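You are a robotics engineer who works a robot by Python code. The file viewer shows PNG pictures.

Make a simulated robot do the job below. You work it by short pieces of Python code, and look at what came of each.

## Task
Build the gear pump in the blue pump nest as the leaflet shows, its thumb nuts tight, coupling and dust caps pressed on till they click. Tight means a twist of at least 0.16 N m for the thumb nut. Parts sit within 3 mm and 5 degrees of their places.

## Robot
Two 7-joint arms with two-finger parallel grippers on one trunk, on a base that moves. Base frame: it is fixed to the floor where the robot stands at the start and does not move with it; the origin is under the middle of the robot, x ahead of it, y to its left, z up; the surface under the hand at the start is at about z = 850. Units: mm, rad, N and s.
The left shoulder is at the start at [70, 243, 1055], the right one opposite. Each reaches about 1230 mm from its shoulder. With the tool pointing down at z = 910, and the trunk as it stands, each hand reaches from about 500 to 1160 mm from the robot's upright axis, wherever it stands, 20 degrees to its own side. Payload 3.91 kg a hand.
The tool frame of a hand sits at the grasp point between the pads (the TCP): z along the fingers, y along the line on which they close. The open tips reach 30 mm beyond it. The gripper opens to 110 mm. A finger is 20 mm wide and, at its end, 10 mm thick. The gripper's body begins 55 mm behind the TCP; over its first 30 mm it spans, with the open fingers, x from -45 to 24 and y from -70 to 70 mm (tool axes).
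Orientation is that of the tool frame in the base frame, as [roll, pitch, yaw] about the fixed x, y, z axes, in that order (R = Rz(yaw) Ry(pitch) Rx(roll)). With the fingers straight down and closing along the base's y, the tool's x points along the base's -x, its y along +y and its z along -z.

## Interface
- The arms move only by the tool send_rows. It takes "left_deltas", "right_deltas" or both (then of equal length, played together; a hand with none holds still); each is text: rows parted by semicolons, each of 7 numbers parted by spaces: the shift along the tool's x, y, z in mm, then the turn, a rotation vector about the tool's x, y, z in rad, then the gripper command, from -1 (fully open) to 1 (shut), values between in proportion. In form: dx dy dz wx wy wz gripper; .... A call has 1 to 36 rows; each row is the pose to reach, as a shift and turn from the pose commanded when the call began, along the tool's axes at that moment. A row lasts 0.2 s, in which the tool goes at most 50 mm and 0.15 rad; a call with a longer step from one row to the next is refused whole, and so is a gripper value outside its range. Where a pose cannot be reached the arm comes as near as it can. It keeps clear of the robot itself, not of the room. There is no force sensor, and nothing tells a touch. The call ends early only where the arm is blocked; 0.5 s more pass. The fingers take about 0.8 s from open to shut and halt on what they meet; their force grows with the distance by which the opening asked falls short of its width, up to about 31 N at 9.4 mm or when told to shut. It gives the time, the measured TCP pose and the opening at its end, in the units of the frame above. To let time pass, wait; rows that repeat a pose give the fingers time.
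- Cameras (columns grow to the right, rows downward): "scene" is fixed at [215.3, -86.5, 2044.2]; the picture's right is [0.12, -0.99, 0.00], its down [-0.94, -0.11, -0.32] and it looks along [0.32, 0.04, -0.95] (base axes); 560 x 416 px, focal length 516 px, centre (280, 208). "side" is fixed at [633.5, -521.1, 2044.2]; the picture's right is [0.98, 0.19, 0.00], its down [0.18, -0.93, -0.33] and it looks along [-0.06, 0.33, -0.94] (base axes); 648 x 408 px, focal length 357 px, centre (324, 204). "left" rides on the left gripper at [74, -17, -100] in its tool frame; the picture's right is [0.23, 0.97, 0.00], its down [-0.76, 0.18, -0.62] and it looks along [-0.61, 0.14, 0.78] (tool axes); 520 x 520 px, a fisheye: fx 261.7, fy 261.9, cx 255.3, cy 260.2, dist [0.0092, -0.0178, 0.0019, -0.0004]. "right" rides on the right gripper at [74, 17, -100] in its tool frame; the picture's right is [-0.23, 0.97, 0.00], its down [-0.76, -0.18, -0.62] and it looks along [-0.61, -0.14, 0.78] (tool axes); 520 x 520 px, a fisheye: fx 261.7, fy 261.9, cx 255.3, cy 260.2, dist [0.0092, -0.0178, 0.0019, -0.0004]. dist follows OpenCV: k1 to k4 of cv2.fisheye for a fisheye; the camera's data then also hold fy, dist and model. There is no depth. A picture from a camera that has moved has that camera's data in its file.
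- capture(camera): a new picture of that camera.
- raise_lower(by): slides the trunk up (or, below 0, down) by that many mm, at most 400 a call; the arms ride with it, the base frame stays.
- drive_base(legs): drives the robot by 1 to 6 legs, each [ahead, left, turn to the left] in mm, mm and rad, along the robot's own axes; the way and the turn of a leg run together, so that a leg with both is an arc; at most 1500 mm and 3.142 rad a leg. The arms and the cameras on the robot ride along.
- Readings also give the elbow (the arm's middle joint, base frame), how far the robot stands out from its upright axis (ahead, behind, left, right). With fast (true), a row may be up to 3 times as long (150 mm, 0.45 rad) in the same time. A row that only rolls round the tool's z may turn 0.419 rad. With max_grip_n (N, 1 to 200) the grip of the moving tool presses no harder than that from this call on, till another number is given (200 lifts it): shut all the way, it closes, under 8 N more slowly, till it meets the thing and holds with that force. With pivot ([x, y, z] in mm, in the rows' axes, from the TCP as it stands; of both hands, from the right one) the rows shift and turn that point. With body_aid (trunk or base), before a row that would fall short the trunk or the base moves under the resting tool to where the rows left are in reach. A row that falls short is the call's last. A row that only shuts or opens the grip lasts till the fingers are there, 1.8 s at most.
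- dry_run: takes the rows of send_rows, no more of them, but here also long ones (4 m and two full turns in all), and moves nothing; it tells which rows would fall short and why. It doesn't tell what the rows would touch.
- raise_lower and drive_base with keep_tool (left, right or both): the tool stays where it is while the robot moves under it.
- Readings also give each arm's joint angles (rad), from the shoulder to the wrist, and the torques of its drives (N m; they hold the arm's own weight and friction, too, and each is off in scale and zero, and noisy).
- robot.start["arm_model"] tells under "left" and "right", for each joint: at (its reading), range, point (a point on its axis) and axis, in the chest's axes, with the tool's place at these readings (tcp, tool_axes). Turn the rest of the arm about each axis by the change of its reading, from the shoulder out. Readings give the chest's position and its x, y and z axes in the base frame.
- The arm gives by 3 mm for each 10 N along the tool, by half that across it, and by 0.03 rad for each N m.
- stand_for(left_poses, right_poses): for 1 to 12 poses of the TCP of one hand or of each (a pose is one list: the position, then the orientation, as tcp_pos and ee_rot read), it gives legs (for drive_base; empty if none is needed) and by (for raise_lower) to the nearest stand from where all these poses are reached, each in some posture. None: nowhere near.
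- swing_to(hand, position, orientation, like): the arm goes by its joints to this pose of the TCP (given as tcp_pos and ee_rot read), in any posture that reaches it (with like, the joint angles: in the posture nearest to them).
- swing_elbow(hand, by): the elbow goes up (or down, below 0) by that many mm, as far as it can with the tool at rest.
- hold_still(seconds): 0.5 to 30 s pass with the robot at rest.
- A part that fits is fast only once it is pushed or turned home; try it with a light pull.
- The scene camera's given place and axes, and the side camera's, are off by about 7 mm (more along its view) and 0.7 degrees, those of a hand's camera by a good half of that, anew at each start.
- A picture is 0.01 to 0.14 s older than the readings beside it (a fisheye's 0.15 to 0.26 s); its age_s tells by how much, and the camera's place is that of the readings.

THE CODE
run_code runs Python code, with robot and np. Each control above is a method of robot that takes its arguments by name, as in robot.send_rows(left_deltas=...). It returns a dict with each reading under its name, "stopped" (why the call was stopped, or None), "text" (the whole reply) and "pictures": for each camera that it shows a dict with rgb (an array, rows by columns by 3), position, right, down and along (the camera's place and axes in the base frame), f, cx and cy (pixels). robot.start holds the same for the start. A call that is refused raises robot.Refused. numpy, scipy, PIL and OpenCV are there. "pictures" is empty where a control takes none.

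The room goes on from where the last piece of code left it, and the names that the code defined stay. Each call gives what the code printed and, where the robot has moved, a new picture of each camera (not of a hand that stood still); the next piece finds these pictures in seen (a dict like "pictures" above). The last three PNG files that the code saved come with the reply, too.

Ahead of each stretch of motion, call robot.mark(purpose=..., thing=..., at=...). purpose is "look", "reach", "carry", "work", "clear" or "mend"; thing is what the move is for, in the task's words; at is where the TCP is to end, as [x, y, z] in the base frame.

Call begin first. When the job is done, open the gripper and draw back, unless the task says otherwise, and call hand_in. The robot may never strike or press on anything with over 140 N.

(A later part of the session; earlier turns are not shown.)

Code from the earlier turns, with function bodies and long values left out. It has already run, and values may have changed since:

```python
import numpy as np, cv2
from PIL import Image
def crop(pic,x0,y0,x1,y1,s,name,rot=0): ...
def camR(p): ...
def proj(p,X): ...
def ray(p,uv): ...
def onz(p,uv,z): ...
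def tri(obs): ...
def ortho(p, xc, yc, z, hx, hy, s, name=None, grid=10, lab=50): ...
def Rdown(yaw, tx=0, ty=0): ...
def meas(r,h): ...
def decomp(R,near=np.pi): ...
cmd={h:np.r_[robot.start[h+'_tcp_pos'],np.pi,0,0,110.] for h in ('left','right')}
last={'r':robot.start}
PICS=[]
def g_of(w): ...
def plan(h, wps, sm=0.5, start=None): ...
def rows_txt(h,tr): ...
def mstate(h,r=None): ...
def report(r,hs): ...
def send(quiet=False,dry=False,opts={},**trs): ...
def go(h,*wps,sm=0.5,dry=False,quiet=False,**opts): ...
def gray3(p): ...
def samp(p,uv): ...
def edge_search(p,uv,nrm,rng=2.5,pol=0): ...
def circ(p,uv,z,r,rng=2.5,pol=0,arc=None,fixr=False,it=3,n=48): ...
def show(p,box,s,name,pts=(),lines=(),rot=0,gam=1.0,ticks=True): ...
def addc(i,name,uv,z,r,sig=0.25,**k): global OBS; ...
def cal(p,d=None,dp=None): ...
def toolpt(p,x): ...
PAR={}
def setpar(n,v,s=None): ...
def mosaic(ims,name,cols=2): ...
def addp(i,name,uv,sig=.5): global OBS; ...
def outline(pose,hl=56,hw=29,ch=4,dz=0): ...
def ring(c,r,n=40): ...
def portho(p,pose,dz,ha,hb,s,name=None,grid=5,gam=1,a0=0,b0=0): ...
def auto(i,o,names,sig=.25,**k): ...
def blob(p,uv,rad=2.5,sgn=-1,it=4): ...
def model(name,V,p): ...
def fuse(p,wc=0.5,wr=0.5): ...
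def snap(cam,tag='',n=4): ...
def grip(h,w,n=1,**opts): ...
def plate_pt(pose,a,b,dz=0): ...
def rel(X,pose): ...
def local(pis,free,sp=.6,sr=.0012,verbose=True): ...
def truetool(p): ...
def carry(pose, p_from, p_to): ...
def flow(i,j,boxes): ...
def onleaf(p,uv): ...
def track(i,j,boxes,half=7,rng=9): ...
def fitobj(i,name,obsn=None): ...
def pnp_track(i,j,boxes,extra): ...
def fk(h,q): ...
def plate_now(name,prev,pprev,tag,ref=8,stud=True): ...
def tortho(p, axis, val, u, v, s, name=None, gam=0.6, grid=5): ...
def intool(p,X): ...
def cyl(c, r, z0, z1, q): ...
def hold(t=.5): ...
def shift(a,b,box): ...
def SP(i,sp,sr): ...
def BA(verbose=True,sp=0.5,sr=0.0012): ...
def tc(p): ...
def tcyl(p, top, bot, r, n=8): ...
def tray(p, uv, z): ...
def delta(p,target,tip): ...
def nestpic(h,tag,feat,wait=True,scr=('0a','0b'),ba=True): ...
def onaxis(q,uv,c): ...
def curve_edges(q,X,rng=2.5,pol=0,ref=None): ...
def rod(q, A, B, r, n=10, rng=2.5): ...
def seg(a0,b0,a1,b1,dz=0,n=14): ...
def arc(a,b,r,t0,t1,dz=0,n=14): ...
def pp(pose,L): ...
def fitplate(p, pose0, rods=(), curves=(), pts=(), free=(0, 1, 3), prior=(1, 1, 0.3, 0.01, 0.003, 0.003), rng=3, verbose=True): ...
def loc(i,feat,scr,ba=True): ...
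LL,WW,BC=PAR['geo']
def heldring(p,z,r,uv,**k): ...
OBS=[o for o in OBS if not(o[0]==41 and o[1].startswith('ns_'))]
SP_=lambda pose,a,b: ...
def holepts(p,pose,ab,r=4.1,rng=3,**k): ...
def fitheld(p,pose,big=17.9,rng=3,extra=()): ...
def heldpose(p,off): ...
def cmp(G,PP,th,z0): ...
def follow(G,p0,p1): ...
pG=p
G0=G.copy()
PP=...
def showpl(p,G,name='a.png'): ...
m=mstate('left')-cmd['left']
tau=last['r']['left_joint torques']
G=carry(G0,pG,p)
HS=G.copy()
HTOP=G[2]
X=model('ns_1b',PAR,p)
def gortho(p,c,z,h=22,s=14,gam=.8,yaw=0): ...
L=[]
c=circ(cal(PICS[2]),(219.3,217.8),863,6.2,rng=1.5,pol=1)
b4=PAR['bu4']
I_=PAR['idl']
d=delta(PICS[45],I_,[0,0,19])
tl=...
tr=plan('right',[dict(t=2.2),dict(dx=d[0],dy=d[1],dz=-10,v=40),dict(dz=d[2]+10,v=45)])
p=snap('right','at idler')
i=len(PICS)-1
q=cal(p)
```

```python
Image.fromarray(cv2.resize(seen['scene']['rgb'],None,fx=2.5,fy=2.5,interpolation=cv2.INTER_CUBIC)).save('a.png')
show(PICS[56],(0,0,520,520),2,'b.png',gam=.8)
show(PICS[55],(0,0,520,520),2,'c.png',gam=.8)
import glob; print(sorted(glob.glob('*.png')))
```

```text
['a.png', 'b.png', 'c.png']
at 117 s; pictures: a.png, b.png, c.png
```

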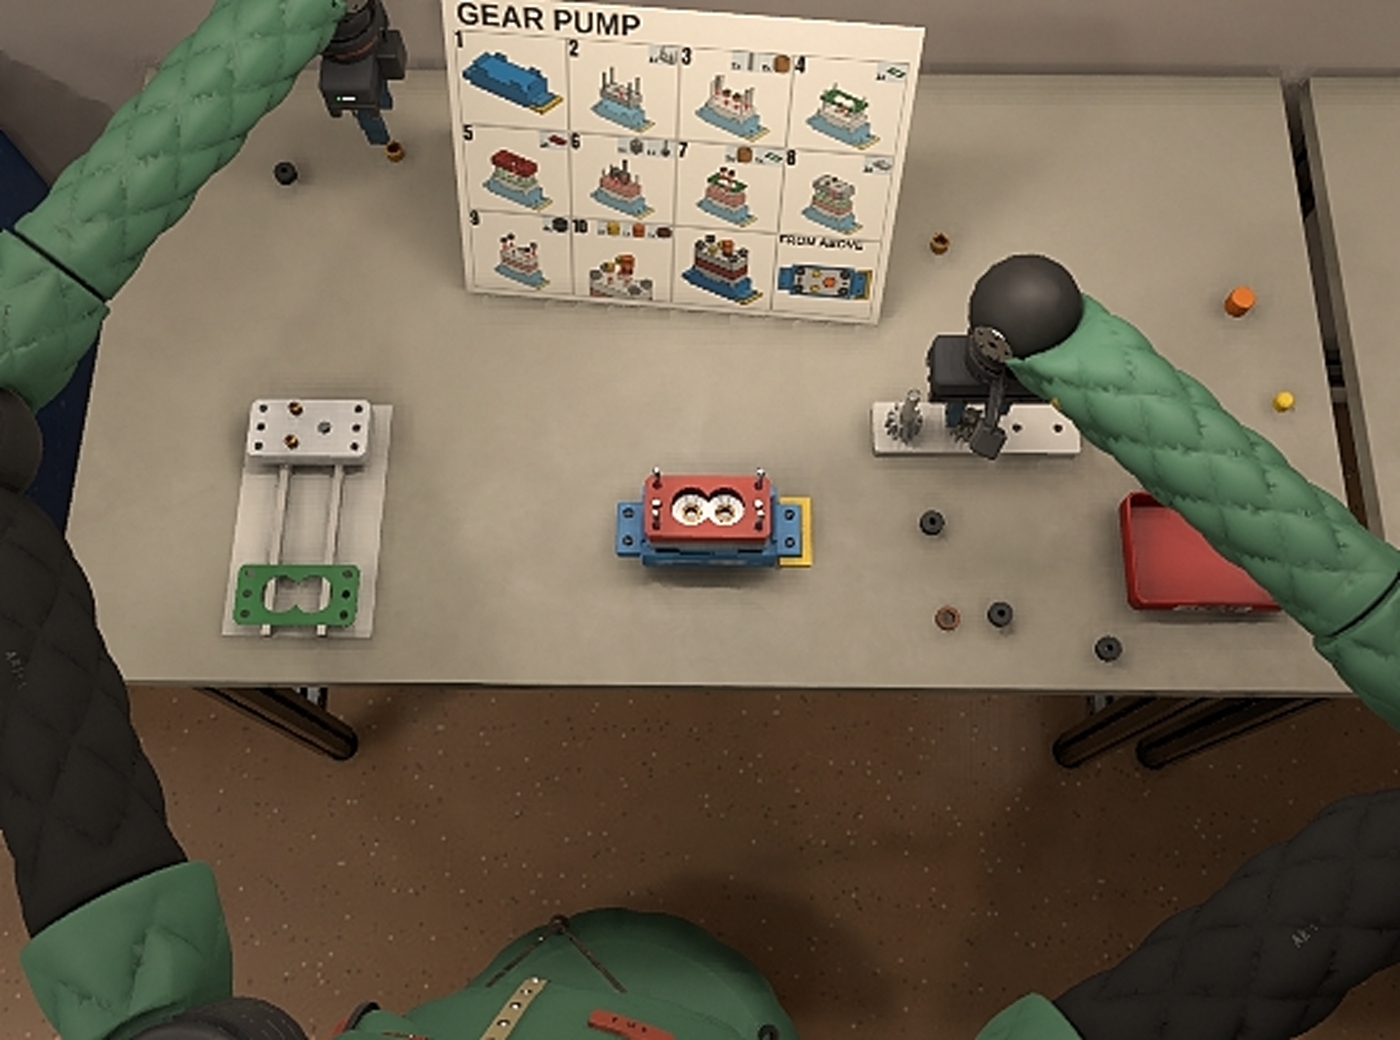

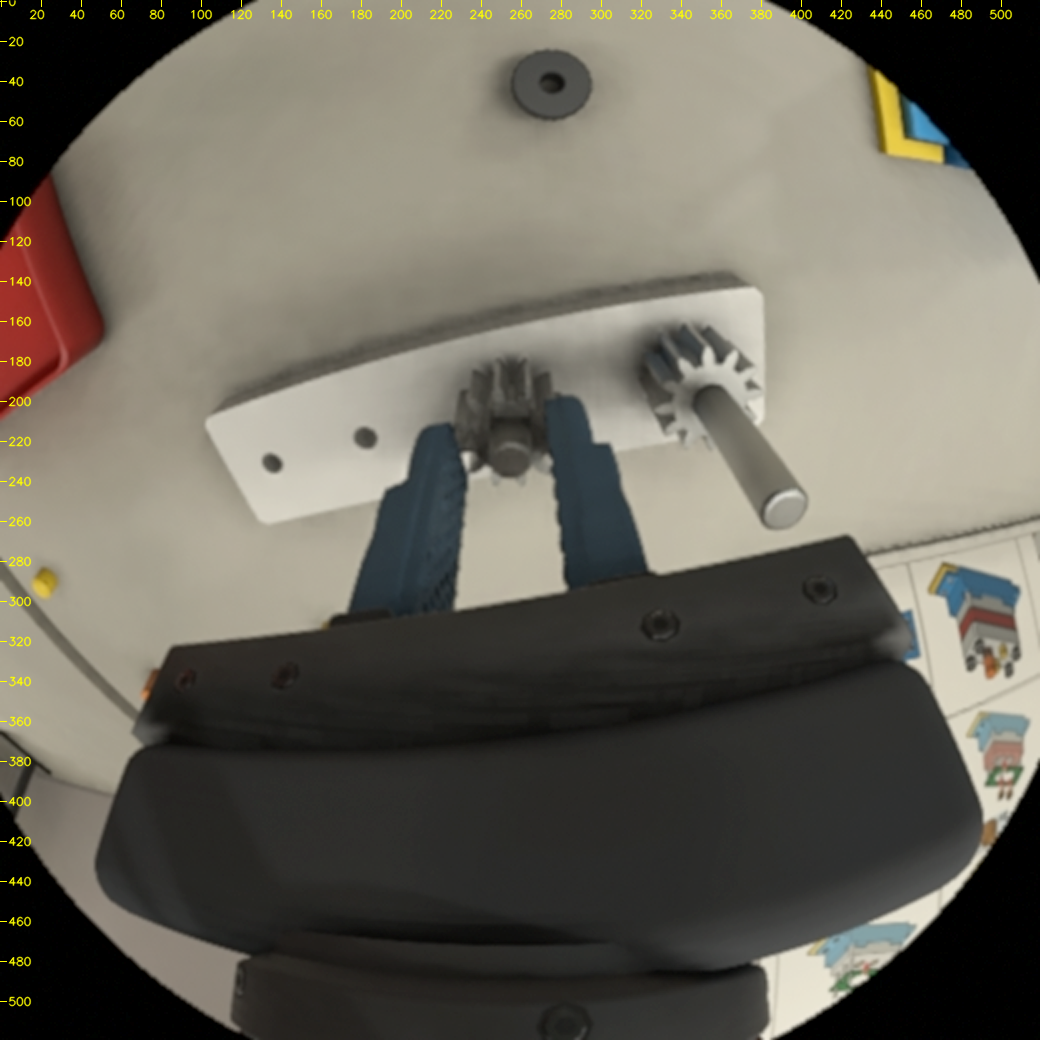

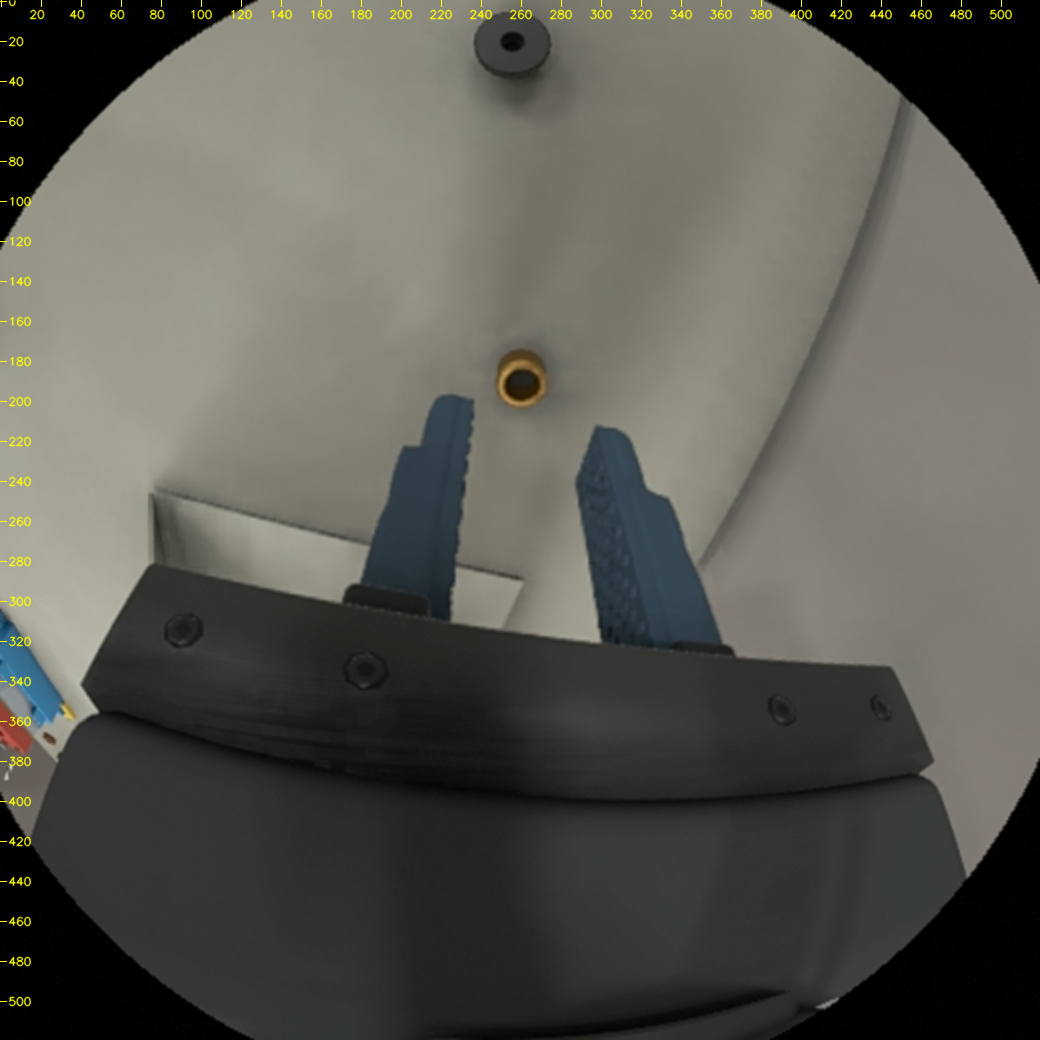

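```python
robot.mark(purpose='reach',thing='idler gear',at=[736.0,-287.7,916.4])
q=cmd['right'].copy(); q[0]+=.3; q[1]+=1.5; q1=q.copy(); q1[6]=19; q2=q.copy(); q2[6]=0
send(right=np.array([q1,q2,q2]))
p=snap('right','idler gripped'); print(len(PICS)-1)
im1=show(p,(195,150,315,270),8,'a.png',gam=.6)
```

```text
right t=118.0 meas [ 733.3 -289.4  919.7] [ 3.2502 -0.0014 -0.0022] w 11.0 | m-c [-2.74 -1.66  3.31] [-0.0014 -0.0014 -0.0022]
   q [1.574, 0.976, -1.445, 1.923, -1.536, 1.684, -2.302] tau [33.8, -0.54, 15.76, -1.71, -0.51, -0.17, 0.48]
pic 57 right idler gripped
57
at 118 s; pictures: scene, right, side, a.png
```

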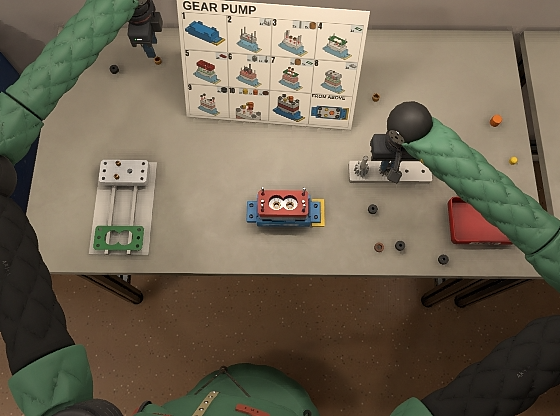

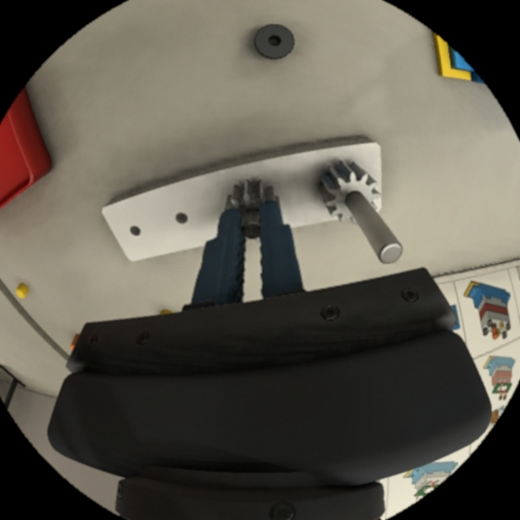

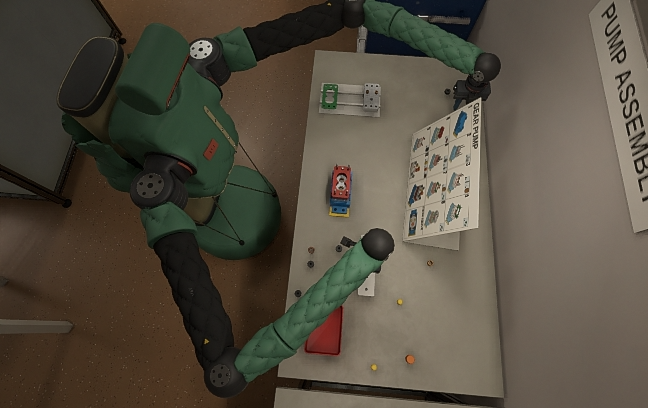

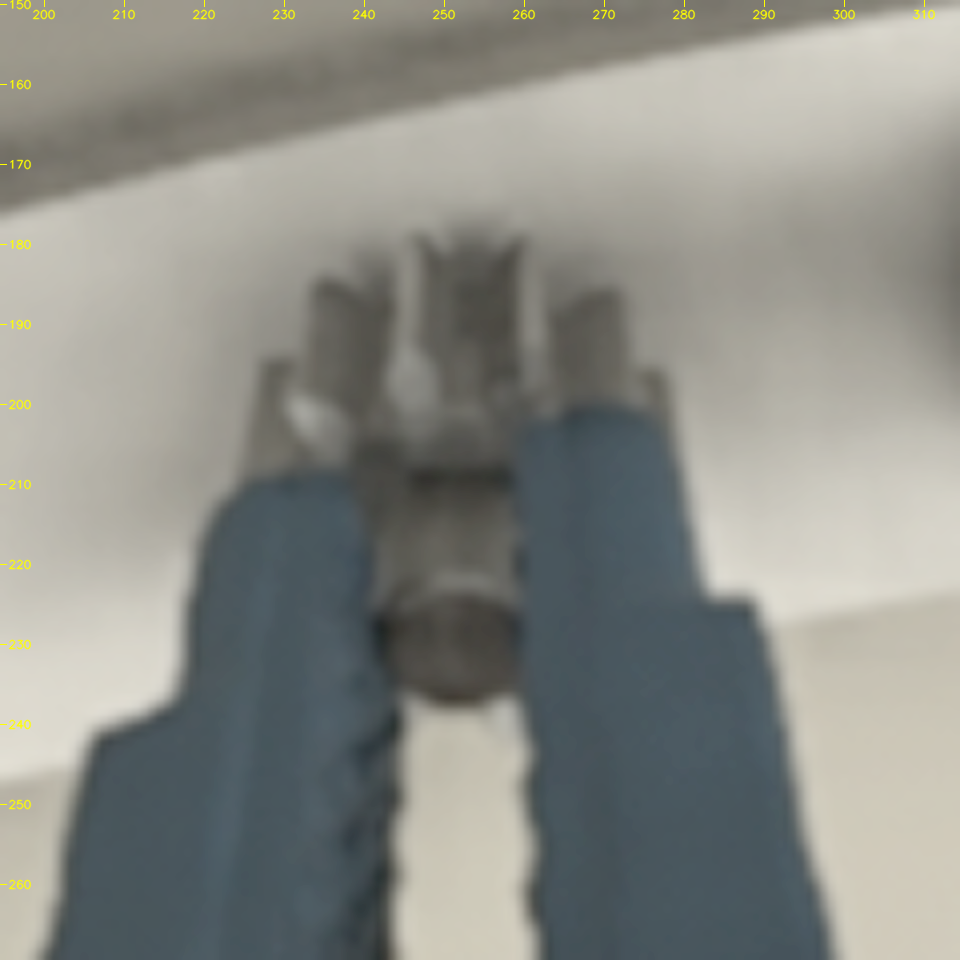

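```python
T=plate_pt(PP,-BC,0); print(T)
robot.mark(purpose='carry',thing='idler gear',at=[T[0],T[1],962])
yw=np.pi+.105-.262
go('right',dict(dz=24,v=70),dict(p=[716,-280,1020]),dict(p=[632,-110,1046],yaw=yw),dict(p=[T[0]+2,T[1]-.3,1042],v=160),dict(z=989,v=85))
hold(); p=snap('right','idler hover')
show(p,(130,60,390,320),4,'a.png',gam=.7)
```

```text
[600.09732478 -37.0319676  907.42303728]
right t=121.9 meas [599.8 -35.6 992. ] [ 2.985  -0.0021  0.0034] w 11.0 | m-c [-2.3   1.73  3.  ] [ 0.0004 -0.0021  0.0034]
   q [1.698, 0.623, -1.419, 2.122, -1.372, 1.709, -1.464] tau [39.33, -0.41, 16.83, -4.31, -0.29, -0.08, 0.56]
pic 58 right idler hover
at 122 s; pictures: scene, right, side, a.png
```

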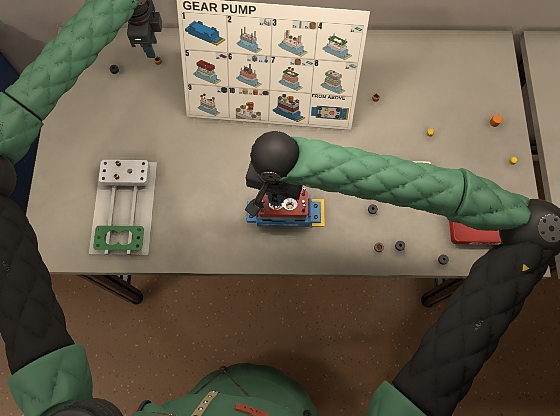

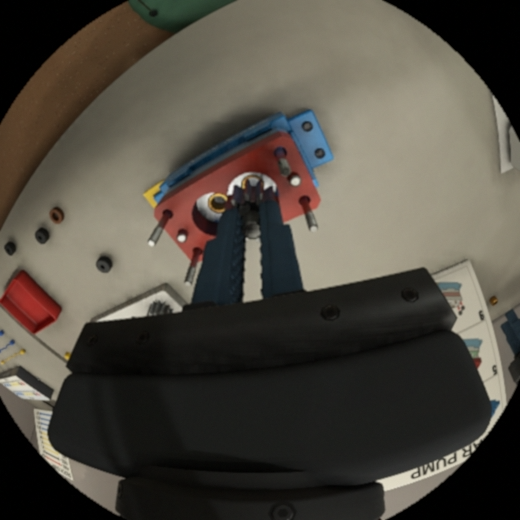

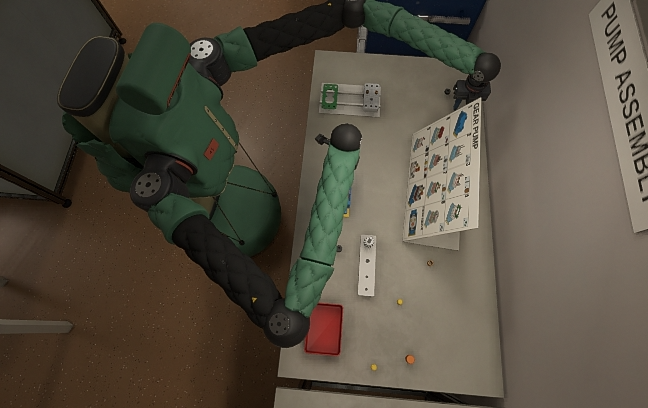

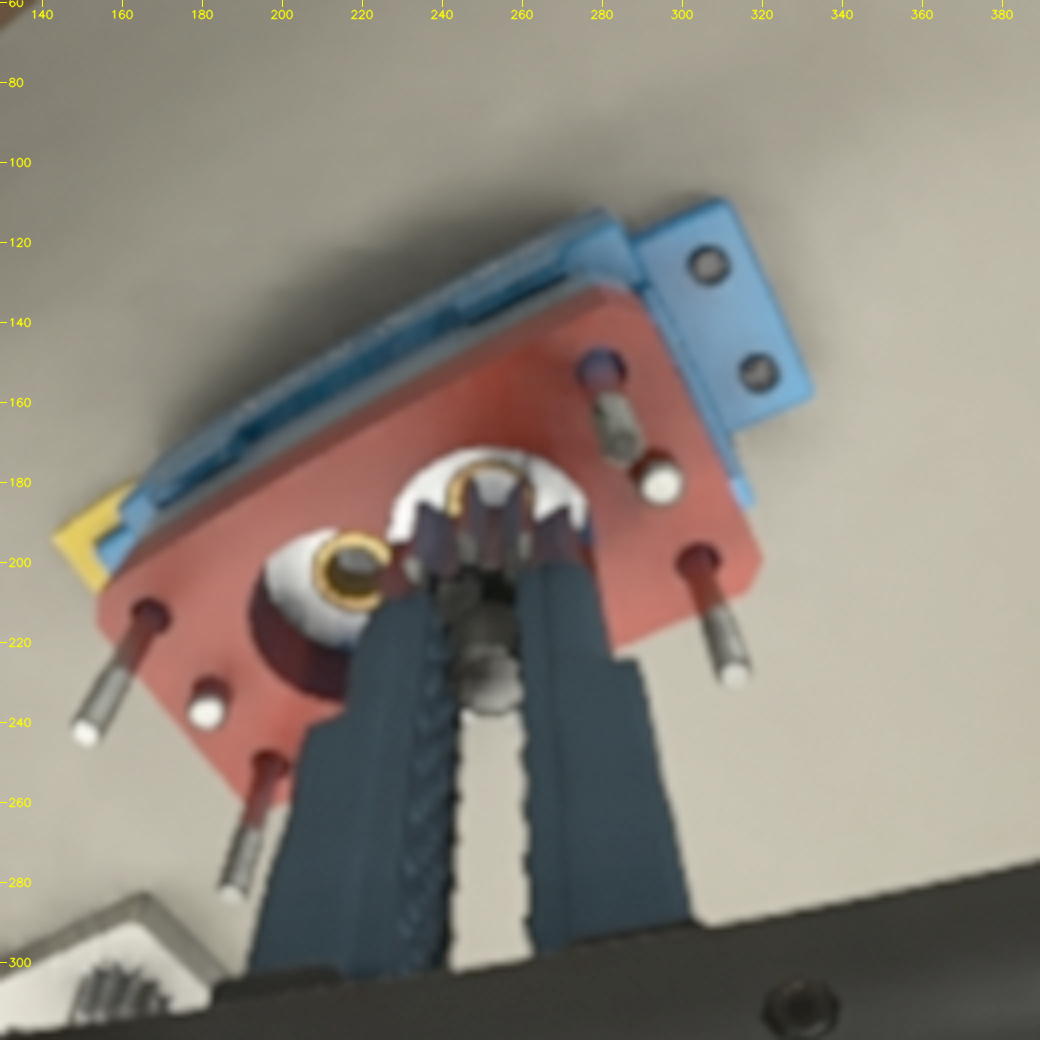

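```python
p=PICS[58]
loc(58,{},['0a','0b'],ba=False)
q=cal(p)
for nm,X,r,arc_,pol in [('bushR',plate_pt(PP,BC,0),8.5,(120,300),0),('bushL',plate_pt(PP,-BC,0),8.5,(110,230),0),('dwL',plate_pt(PP,-LL,0,28.2),3.2,None,-1),('dwR',plate_pt(PP,LL,0,28.2),3.2,None,-1),('boreL',plate_pt(HS,-BC,0),17.9,(100,220),0),('boreR',plate_pt(HS,BC,0),17.9,(160,330),0)]:
    c=circ(q,X,X[2],r,rng=3,pol=pol,arc=arc_,fixr=arc_ is not None); print(nm,np.round(c['c']-X,2),round(c['r'],2),round(c['rms'],2))
def gearlines(p,off=(-.3,0),z0=31.5,z1=54.8,ph=0,tilt=(0,0)):
    q=cal(p,None,np.zeros(6)); out=[]
    for z in (z0,z1):
        a=[];
        for k in range(12):
            t=ph+k*np.pi/6
            for dt,r in ((-.16,11.3),(-.04,17),(.04,17),(.16,11.3)): a.append([off[0]+tilt[0]*(z-25)+r*np.cos(t+dt),off[1]+tilt[1]*(z-25)+r*np.sin(t+dt),z])
        a.append(a[0]); out.append(proj(q,toolpt(p,np.array(a))))
    return out
L=[(proj(q,ring(plate_pt(PP,s*BC,0),r)),1) for s in(-1,1) for r in (6.2,8.5)]+[(proj(q,ring(plate_pt(HS,s*BC,0),17.9)),2) for s in(-1,1)]+gearlines(p)[1:]+tcyl(p,np.array([-.3,0,18.6]),np.array([-.3,0,68]),5.8)[2:]
show(p,(185,160,295,250),10,'a.png',lines=L,gam=.7)
show(p,(185,160,295,250),10,'b.png',gam=.6)
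```

```text
true-cmd [-2.06  1.32  3.72] [ 0.0013 -0.0029  0.0033]
bushR [ 2.81 -0.49  0.  ] 8.5 0.19
bushL [ 0.22 -1.71  0.  ] 8.5 0.44
dwL [0.58 1.16 0.  ] 2.77 0.07
dwR [0.72 0.75 0.  ] 2.81 0.14
boreL [-0.3   0.27  0.  ] 17.9 0.04
boreR [-0.19  0.7   0.  ] 17.9 0.07
at 122 s; pictures: a.png, b.png
```

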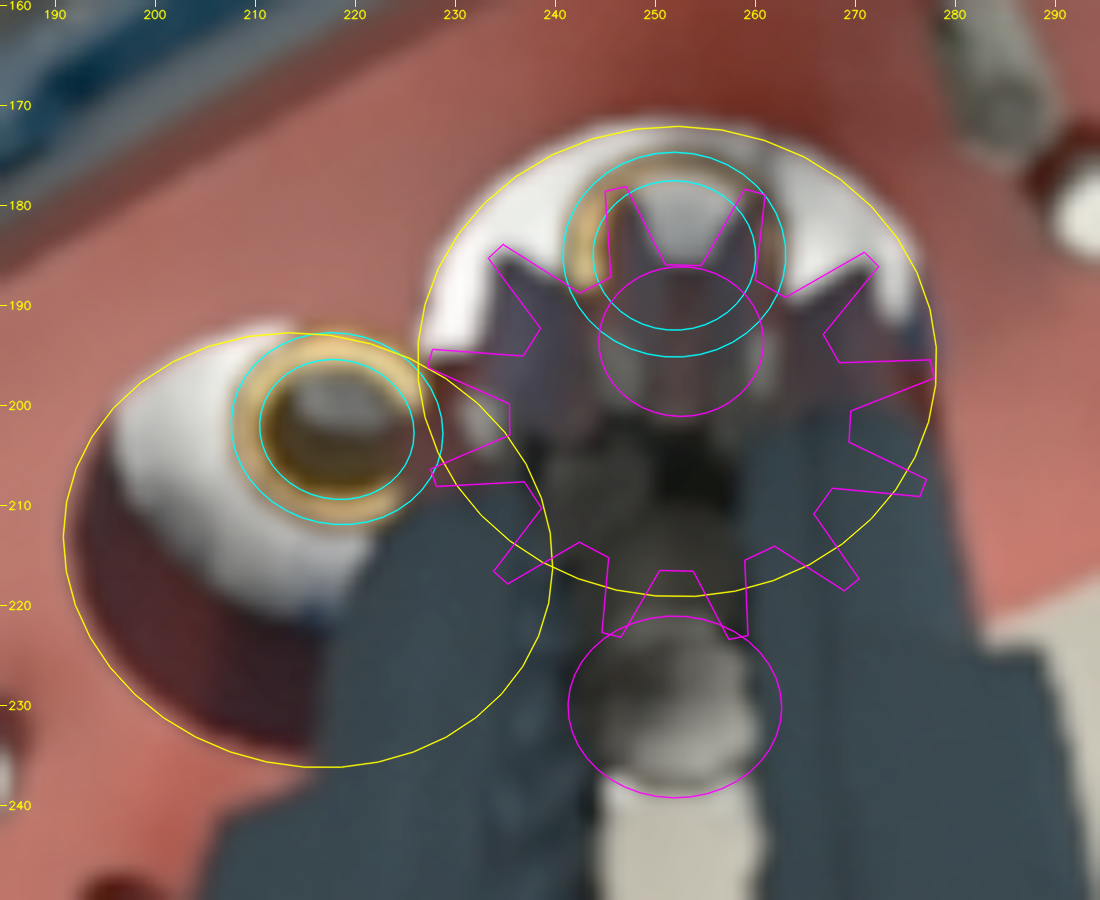

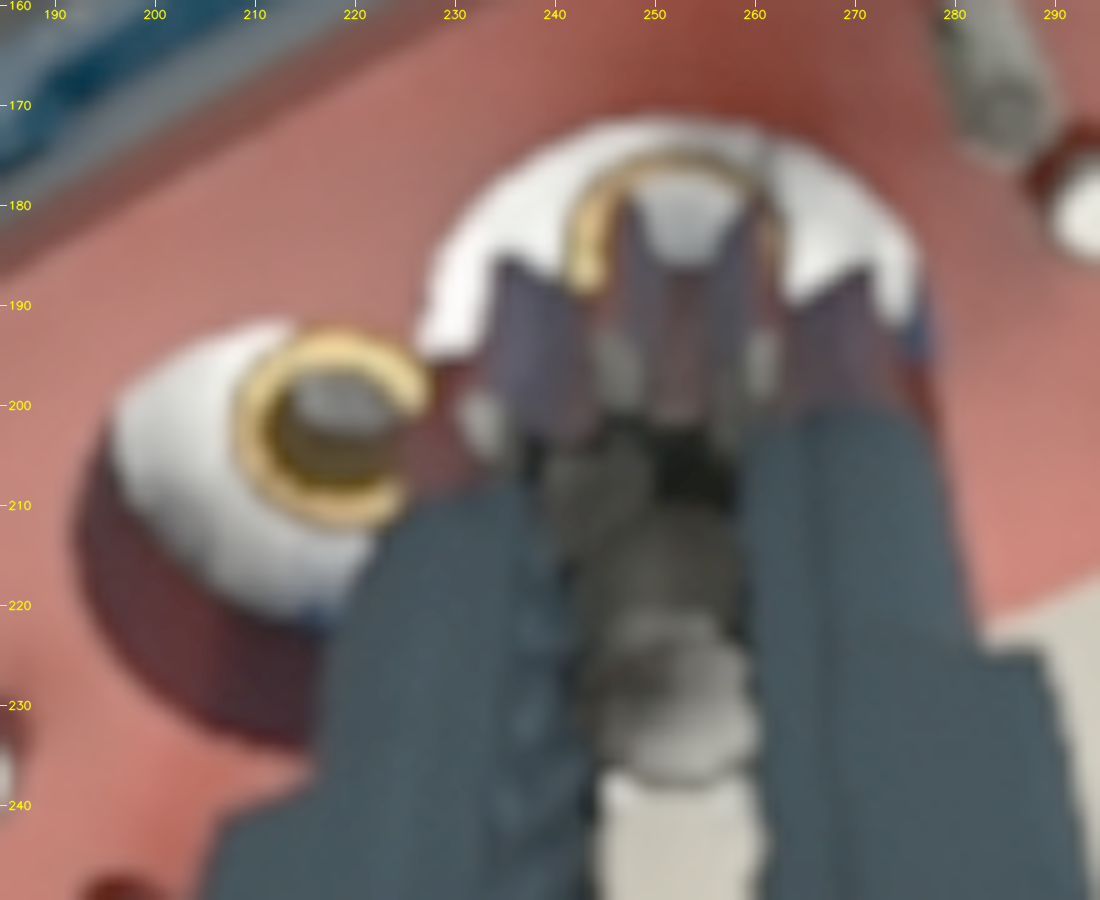

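```python
go('right',dict(dx=-.1,dy=-.3,dz=-3,v=20),dict(dz=-12,v=16),sm=.3)
hold(); report(last['r'],['right']); p=snap('right','idler in bore'); i=len(PICS)-1
loc(i,{},['0a','0b'],ba=False); q=cal(p)
for nm,X,r,arc_,pol in [('dwL',plate_pt(PP,-LL,0,28.2),3.2,None,-1),('dwR',plate_pt(PP,LL,0,28.2),3.2,None,-1),('boreL',plate_pt(HS,-BC,0),17.9,(100,220),0),('boreR',plate_pt(HS,BC,0),17.9,(160,330),0)]:
    c=circ(q,X,X[2],r,rng=3,pol=pol,arc=arc_,fixr=arc_ is not None); print(nm,np.round(c['c']-X,2),round(c['r'],2),round(c['rms'],2))
print(delta(p,[600.0,-36.5,907.4],[-.4,0,68]))
L=[(proj(q,ring(plate_pt(PP,s*BC,0),r)),1) for s in(-1,1) for r in (6.2,8.5)]+[(proj(q,ring(plate_pt(HS,s*BC,0),17.9)),2) for s in(-1,1)]+gearlines(p)[1:]
show(p,(185,160,295,250),10,'a.png',lines=L,gam=.7)
```

```text
right t=124.0 meas [599.8 -37.6 976.2] [ 2.985  -0.0021  0.0034] w 11.0 | m-c [-2.2   0.03  2.2 ] [ 0.0004 -0.0021  0.0034]
   q [1.689, 0.628, -1.44, 2.131, -1.391, 1.689, -1.466] tau [38.68, -1.09, 16.33, -3.88, -0.35, -0.13, 0.49]
right t=124.5 meas [599.8 -37.6 976.2] [ 2.985  -0.0021  0.0034] w 11.0 | m-c [-2.2   0.03  2.2 ] [ 0.0004 -0.0021  0.0034]
   q [1.689, 0.628, -1.44, 2.131, -1.391, 1.689, -1.466] tau [39.03, -0.62, 16.7, -4.25, -0.43, -0.02, 0.53]
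pic 59 right idler in bore
true-cmd [-2.17  0.46  2.74] [ 0.0018 -0.0027  0.0027]
dwL [0.46 0.87 0.  ] 2.79 0.08
dwR [0.84 0.28 0.  ] 2.82 0.15
boreL [0.08 0.13 0.  ] 17.9 0.14
boreR [-0.14  0.37  0.  ] 17.9 0.05
[-0.03881547  0.91753399 -1.33903875]
at 125 s; pictures: scene, right, side, a.png
```

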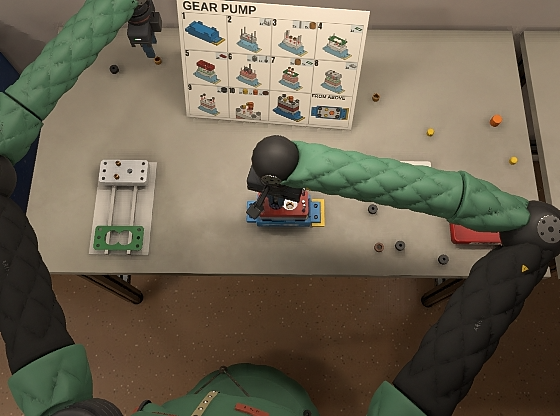

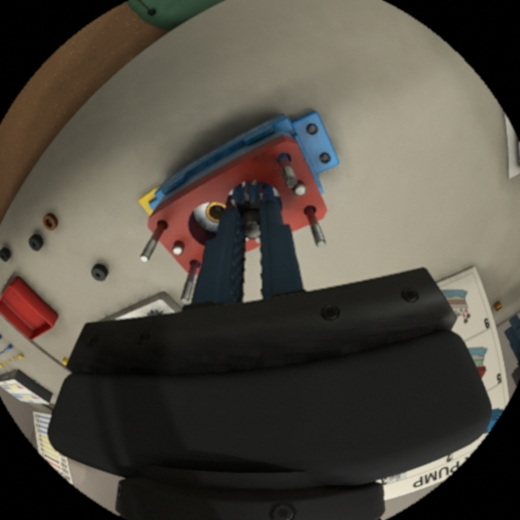

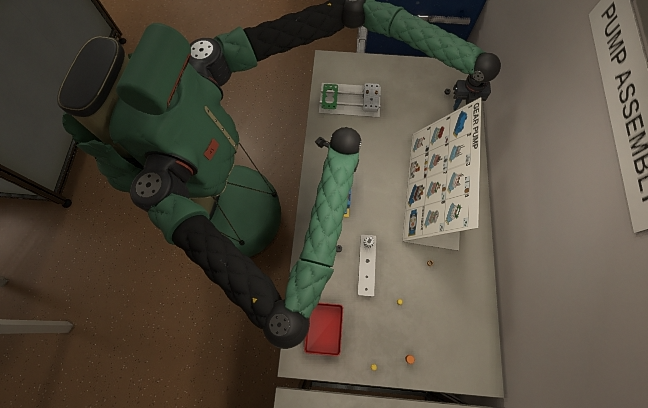

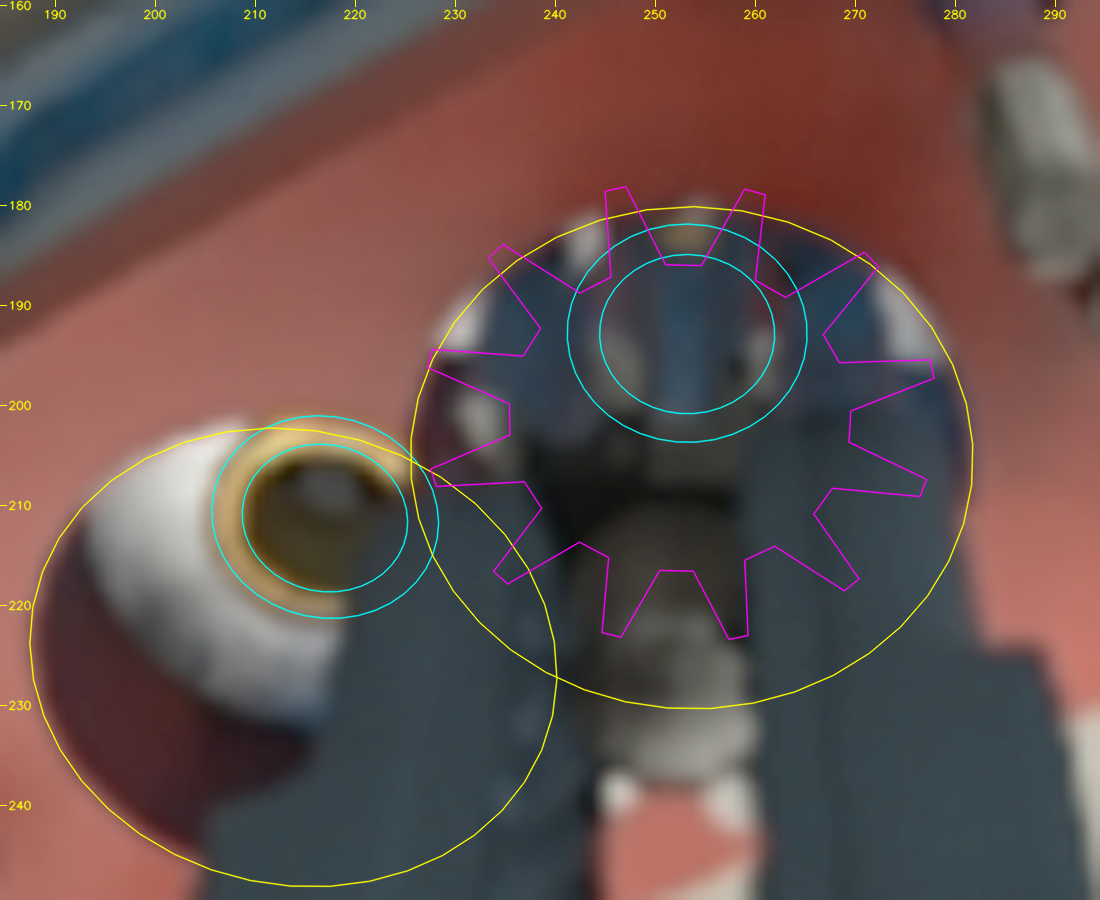

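```python
go('right',dict(dy=.65,dz=-1,t=.2),dict(dz=-13.3,v=15),sm=.3)
hold(); p=snap('right','idler down'); i=len(PICS)-1
loc(i,{},['0a','0b'],ba=False); q=cal(p)
for nm,X,r,arc_,pol in [('dwL',plate_pt(PP,-LL,0,28.2),3.2,None,-1),('dwR',plate_pt(PP,LL,0,28.2),3.2,None,-1),('boreL',plate_pt(HS,-BC,0),17.9,(100,220),0),('boreR',plate_pt(HS,BC,0),17.9,(160,330),0)]:
    c=circ(q,X,X[2],r,rng=3,pol=pol,arc=arc_,fixr=arc_ is not None); print(nm,np.round(c['c']-X,2),round(c['r'],2),round(c['rms'],2))
print(delta(p,[600.0,-36.5,907.4],[-.4,0,54.8]))
L=[(proj(q,ring(plate_pt(PP,s*BC,0),r)),1) for s in(1,) for r in (6.2,8.5)]+[(proj(q,ring(plate_pt(HS,s*BC,0),17.9)),2) for s in(-1,1)]+gearlines(p)[:1]+tcyl(p,np.array([-.3,0,18.6]),np.array([-.3,0,68]),5.8)[2:3]
show(p,(185,170,295,260),10,'a.png',lines=L,gam=.6)
```

```text
right t=126.3 meas [601.2 -35.3 962.5] [ 2.985  -0.0021  0.0034] w 11.0 | m-c [-0.8   1.68  2.8 ] [ 0.0004 -0.0021  0.0034]
   q [1.672, 0.628, -1.45, 2.135, -1.414, 1.679, -1.466] tau [38.48, -0.1, 16.3, -3.66, -0.53, 0.02, 0.45]
pic 60 right idler down
true-cmd [-1.17  0.54  3.31] [ 0.0015 -0.0028  0.0032]
dwL [0.25 1.2  0.  ] 3.21 0.11
dwR [ 1.08 -0.08  0.  ] 2.87 0.14
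boreL [0.3  0.09 0.  ] 17.9 0.06
boreR [0.06 0.2  0.  ] 17.9 0.04
[-1.04833617  0.16153163 -0.80711521]
at 127 s; pictures: scene, right, side, a.png
```

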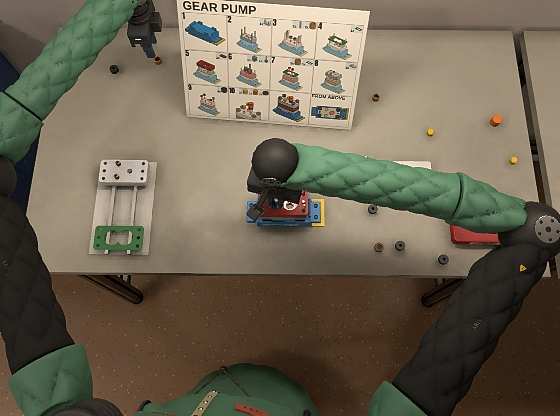

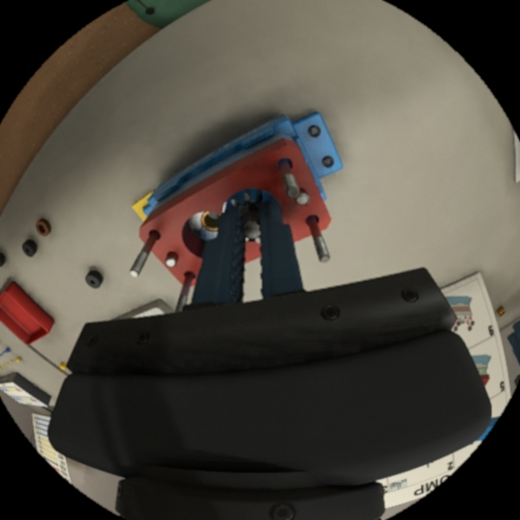

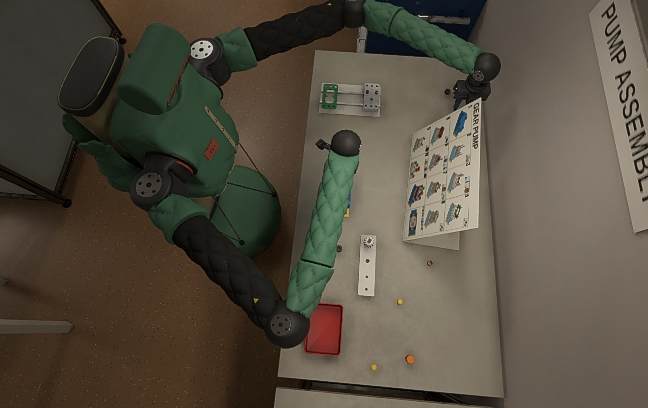

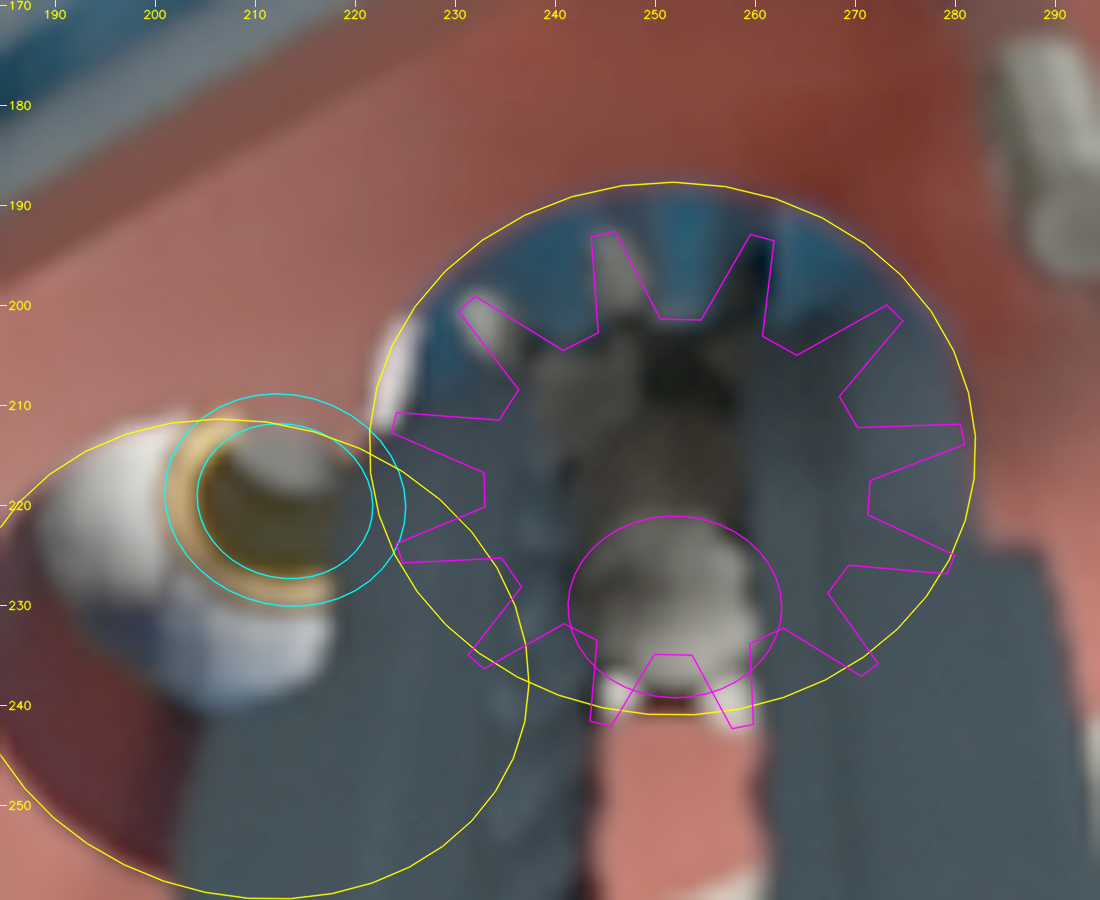

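```python
robot.mark(purpose='clear',thing='idler gear',at=[602,-37,1005])
grip('right',24,quiet=True) if False else send(right=np.array([np.r_[cmd['right'][:6],24]]),quiet=True)
D=PAR['drv']
robot.mark(purpose='reach',thing='drive gear',at=[D[0],D[1],944.7])
go('right',dict(dz=18,v=70),dict(dz=32,v=160),dict(p=[D[0]+2,D[1]-.3,1004],yaw=np.pi+.11,w=28),dict(z=941.6,v=110))
hold(); p=snap('right','drive shaft'); i=len(PICS)-1
show(p,(185,140,325,280),7,'a.png',lines=cyl(D,5.8,888.3,941.7,cal(p)),gam=.6)
```

```text
right t=130.7 meas [ 726.7 -229.7  945.4] [ 3.2492  0.0039 -0.0026] w 28.4 | m-c [-2.41 -0.41  3.8 ] [-0.0024  0.0039 -0.0026]
   q [1.618, 0.894, -1.445, 1.937, -1.494, 1.703, -2.196] tau [36.74, -0.22, 18.03, -2.38, -0.44, -0.05, 0.58]
pic 61 right drive shaft
at 131 s; pictures: scene, right, side, a.png
```

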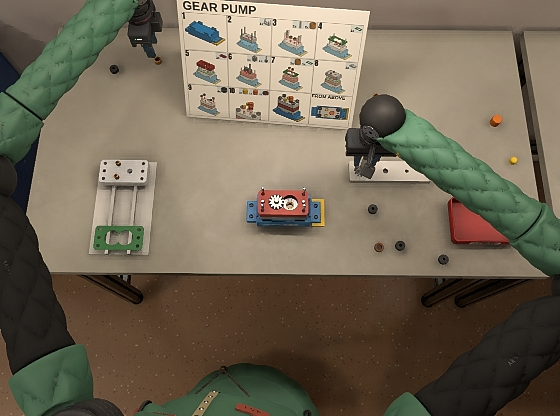

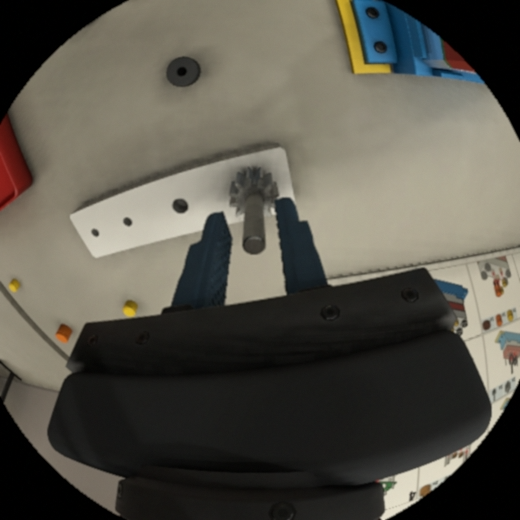

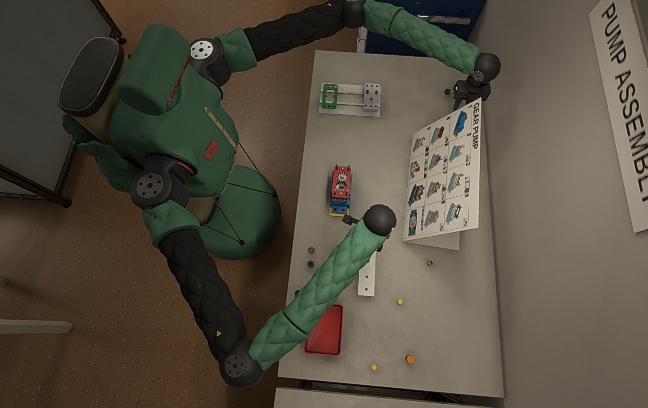

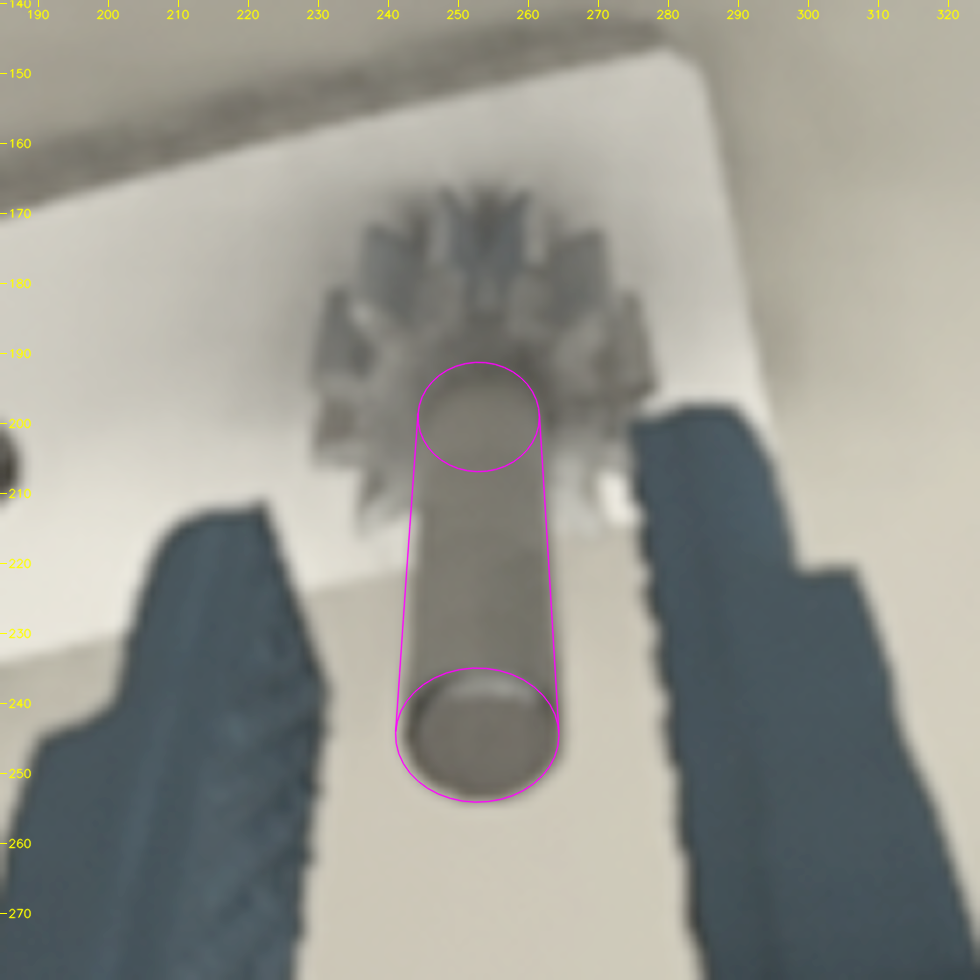

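```python
p=PICS[61]; tc(p)
print(intool(p,PAR['drv']))
print(heldring(p,3.6,5.4,(253.6,245),arc=(-90,90)), heldring(p,3.6,5.4,(253.6,245)))
L=gearlines(p,off=(-.3,.9),z0=57,z1=80.3)+tcyl(p,np.array([-.3,.9,3.6]),np.array([-.3,.9,57]),5.6)[:3]
show(p,(205,155,305,265),9,'a.png',lines=L,gam=.8)
```

```text
true-cmd [-1.95 -0.27  4.41] [-0.0044  0.004  -0.0022]
[0.00380685 0.56014703 4.34861394]
(array([0.34335542, 1.08664768, 3.59971523]), np.float64(5.685850359073733), 0.030991274615681352) (array([0.39124168, 1.08889026, 3.59959963]), np.float64(5.725256413708574), 0.07487521362716229)
at 131 s; pictures: a.png
```

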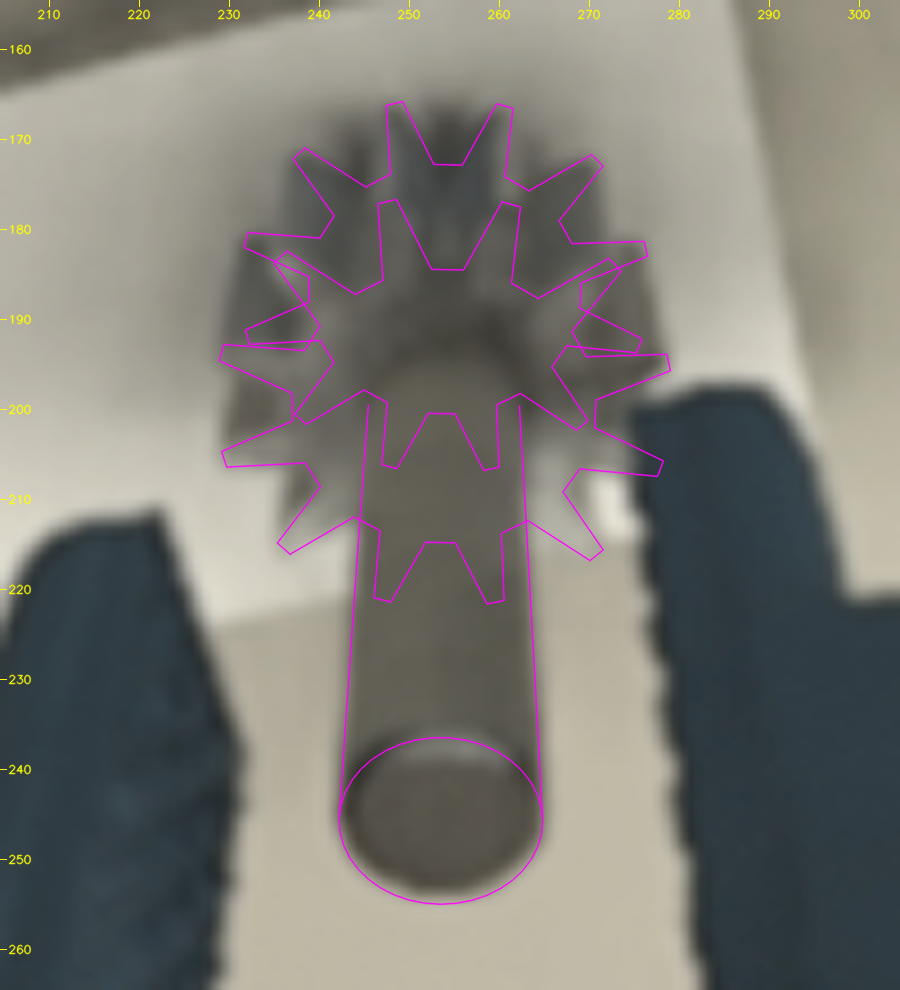

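```python
q=cmd['right'].copy(); q[0]-=.1; q[1]+=.9; q[4]-=.002; q1=q.copy(); q1[6]=19; q2=q.copy(); q2[6]=0
send(right=np.array([q1,q2,q2]))
T=plate_pt(PP,BC,0); print(T)
robot.mark(purpose='carry',thing='drive gear',at=[T[0],T[1],988])
go('right',dict(dz=24,v=70),dict(p=[700,-200,1050]),dict(p=[640,-130,1070],yaw=np.pi+.105,tx=0),dict(p=[T[0]+2,T[1]-.3,1068],v=150),dict(z=1013.5,v=85))
hold(); p=snap('right','drive hover')
show(p,(160,100,360,300),5,'a.png',gam=.7)
```

```text
right t=132.1 meas [ 726.8 -228.8  943.9] [ 3.2522 -0.0016 -0.0002] w 11.5 | m-c [-2.21 -0.41  2.3 ] [ 0.0006  0.0004 -0.0002]
   q [1.618, 0.89, -1.447, 1.937, -1.496, 1.705, -2.199] tau [37.15, -0.2, 16.25, -2.1, -0.39, -0.25, 0.5]
[603.28133468 -67.45453309 907.42303728]
right t=135.4 meas [ 604.3  -66.3 1014.7] [ 3.2522 -0.0016 -0.0002] w 11.5 | m-c [-0.98  1.45  1.2 ] [ 0.0056 -0.0016 -0.0002]
   q [1.772, 0.684, -1.456, 2.122, -1.321, 1.691, -1.789] tau [37.88, -1.61, 17.31, -5.54, -0.36, 0.03, 0.46]
pic 62 right drive hover
at 136 s; pictures: scene, right, side, a.png
```

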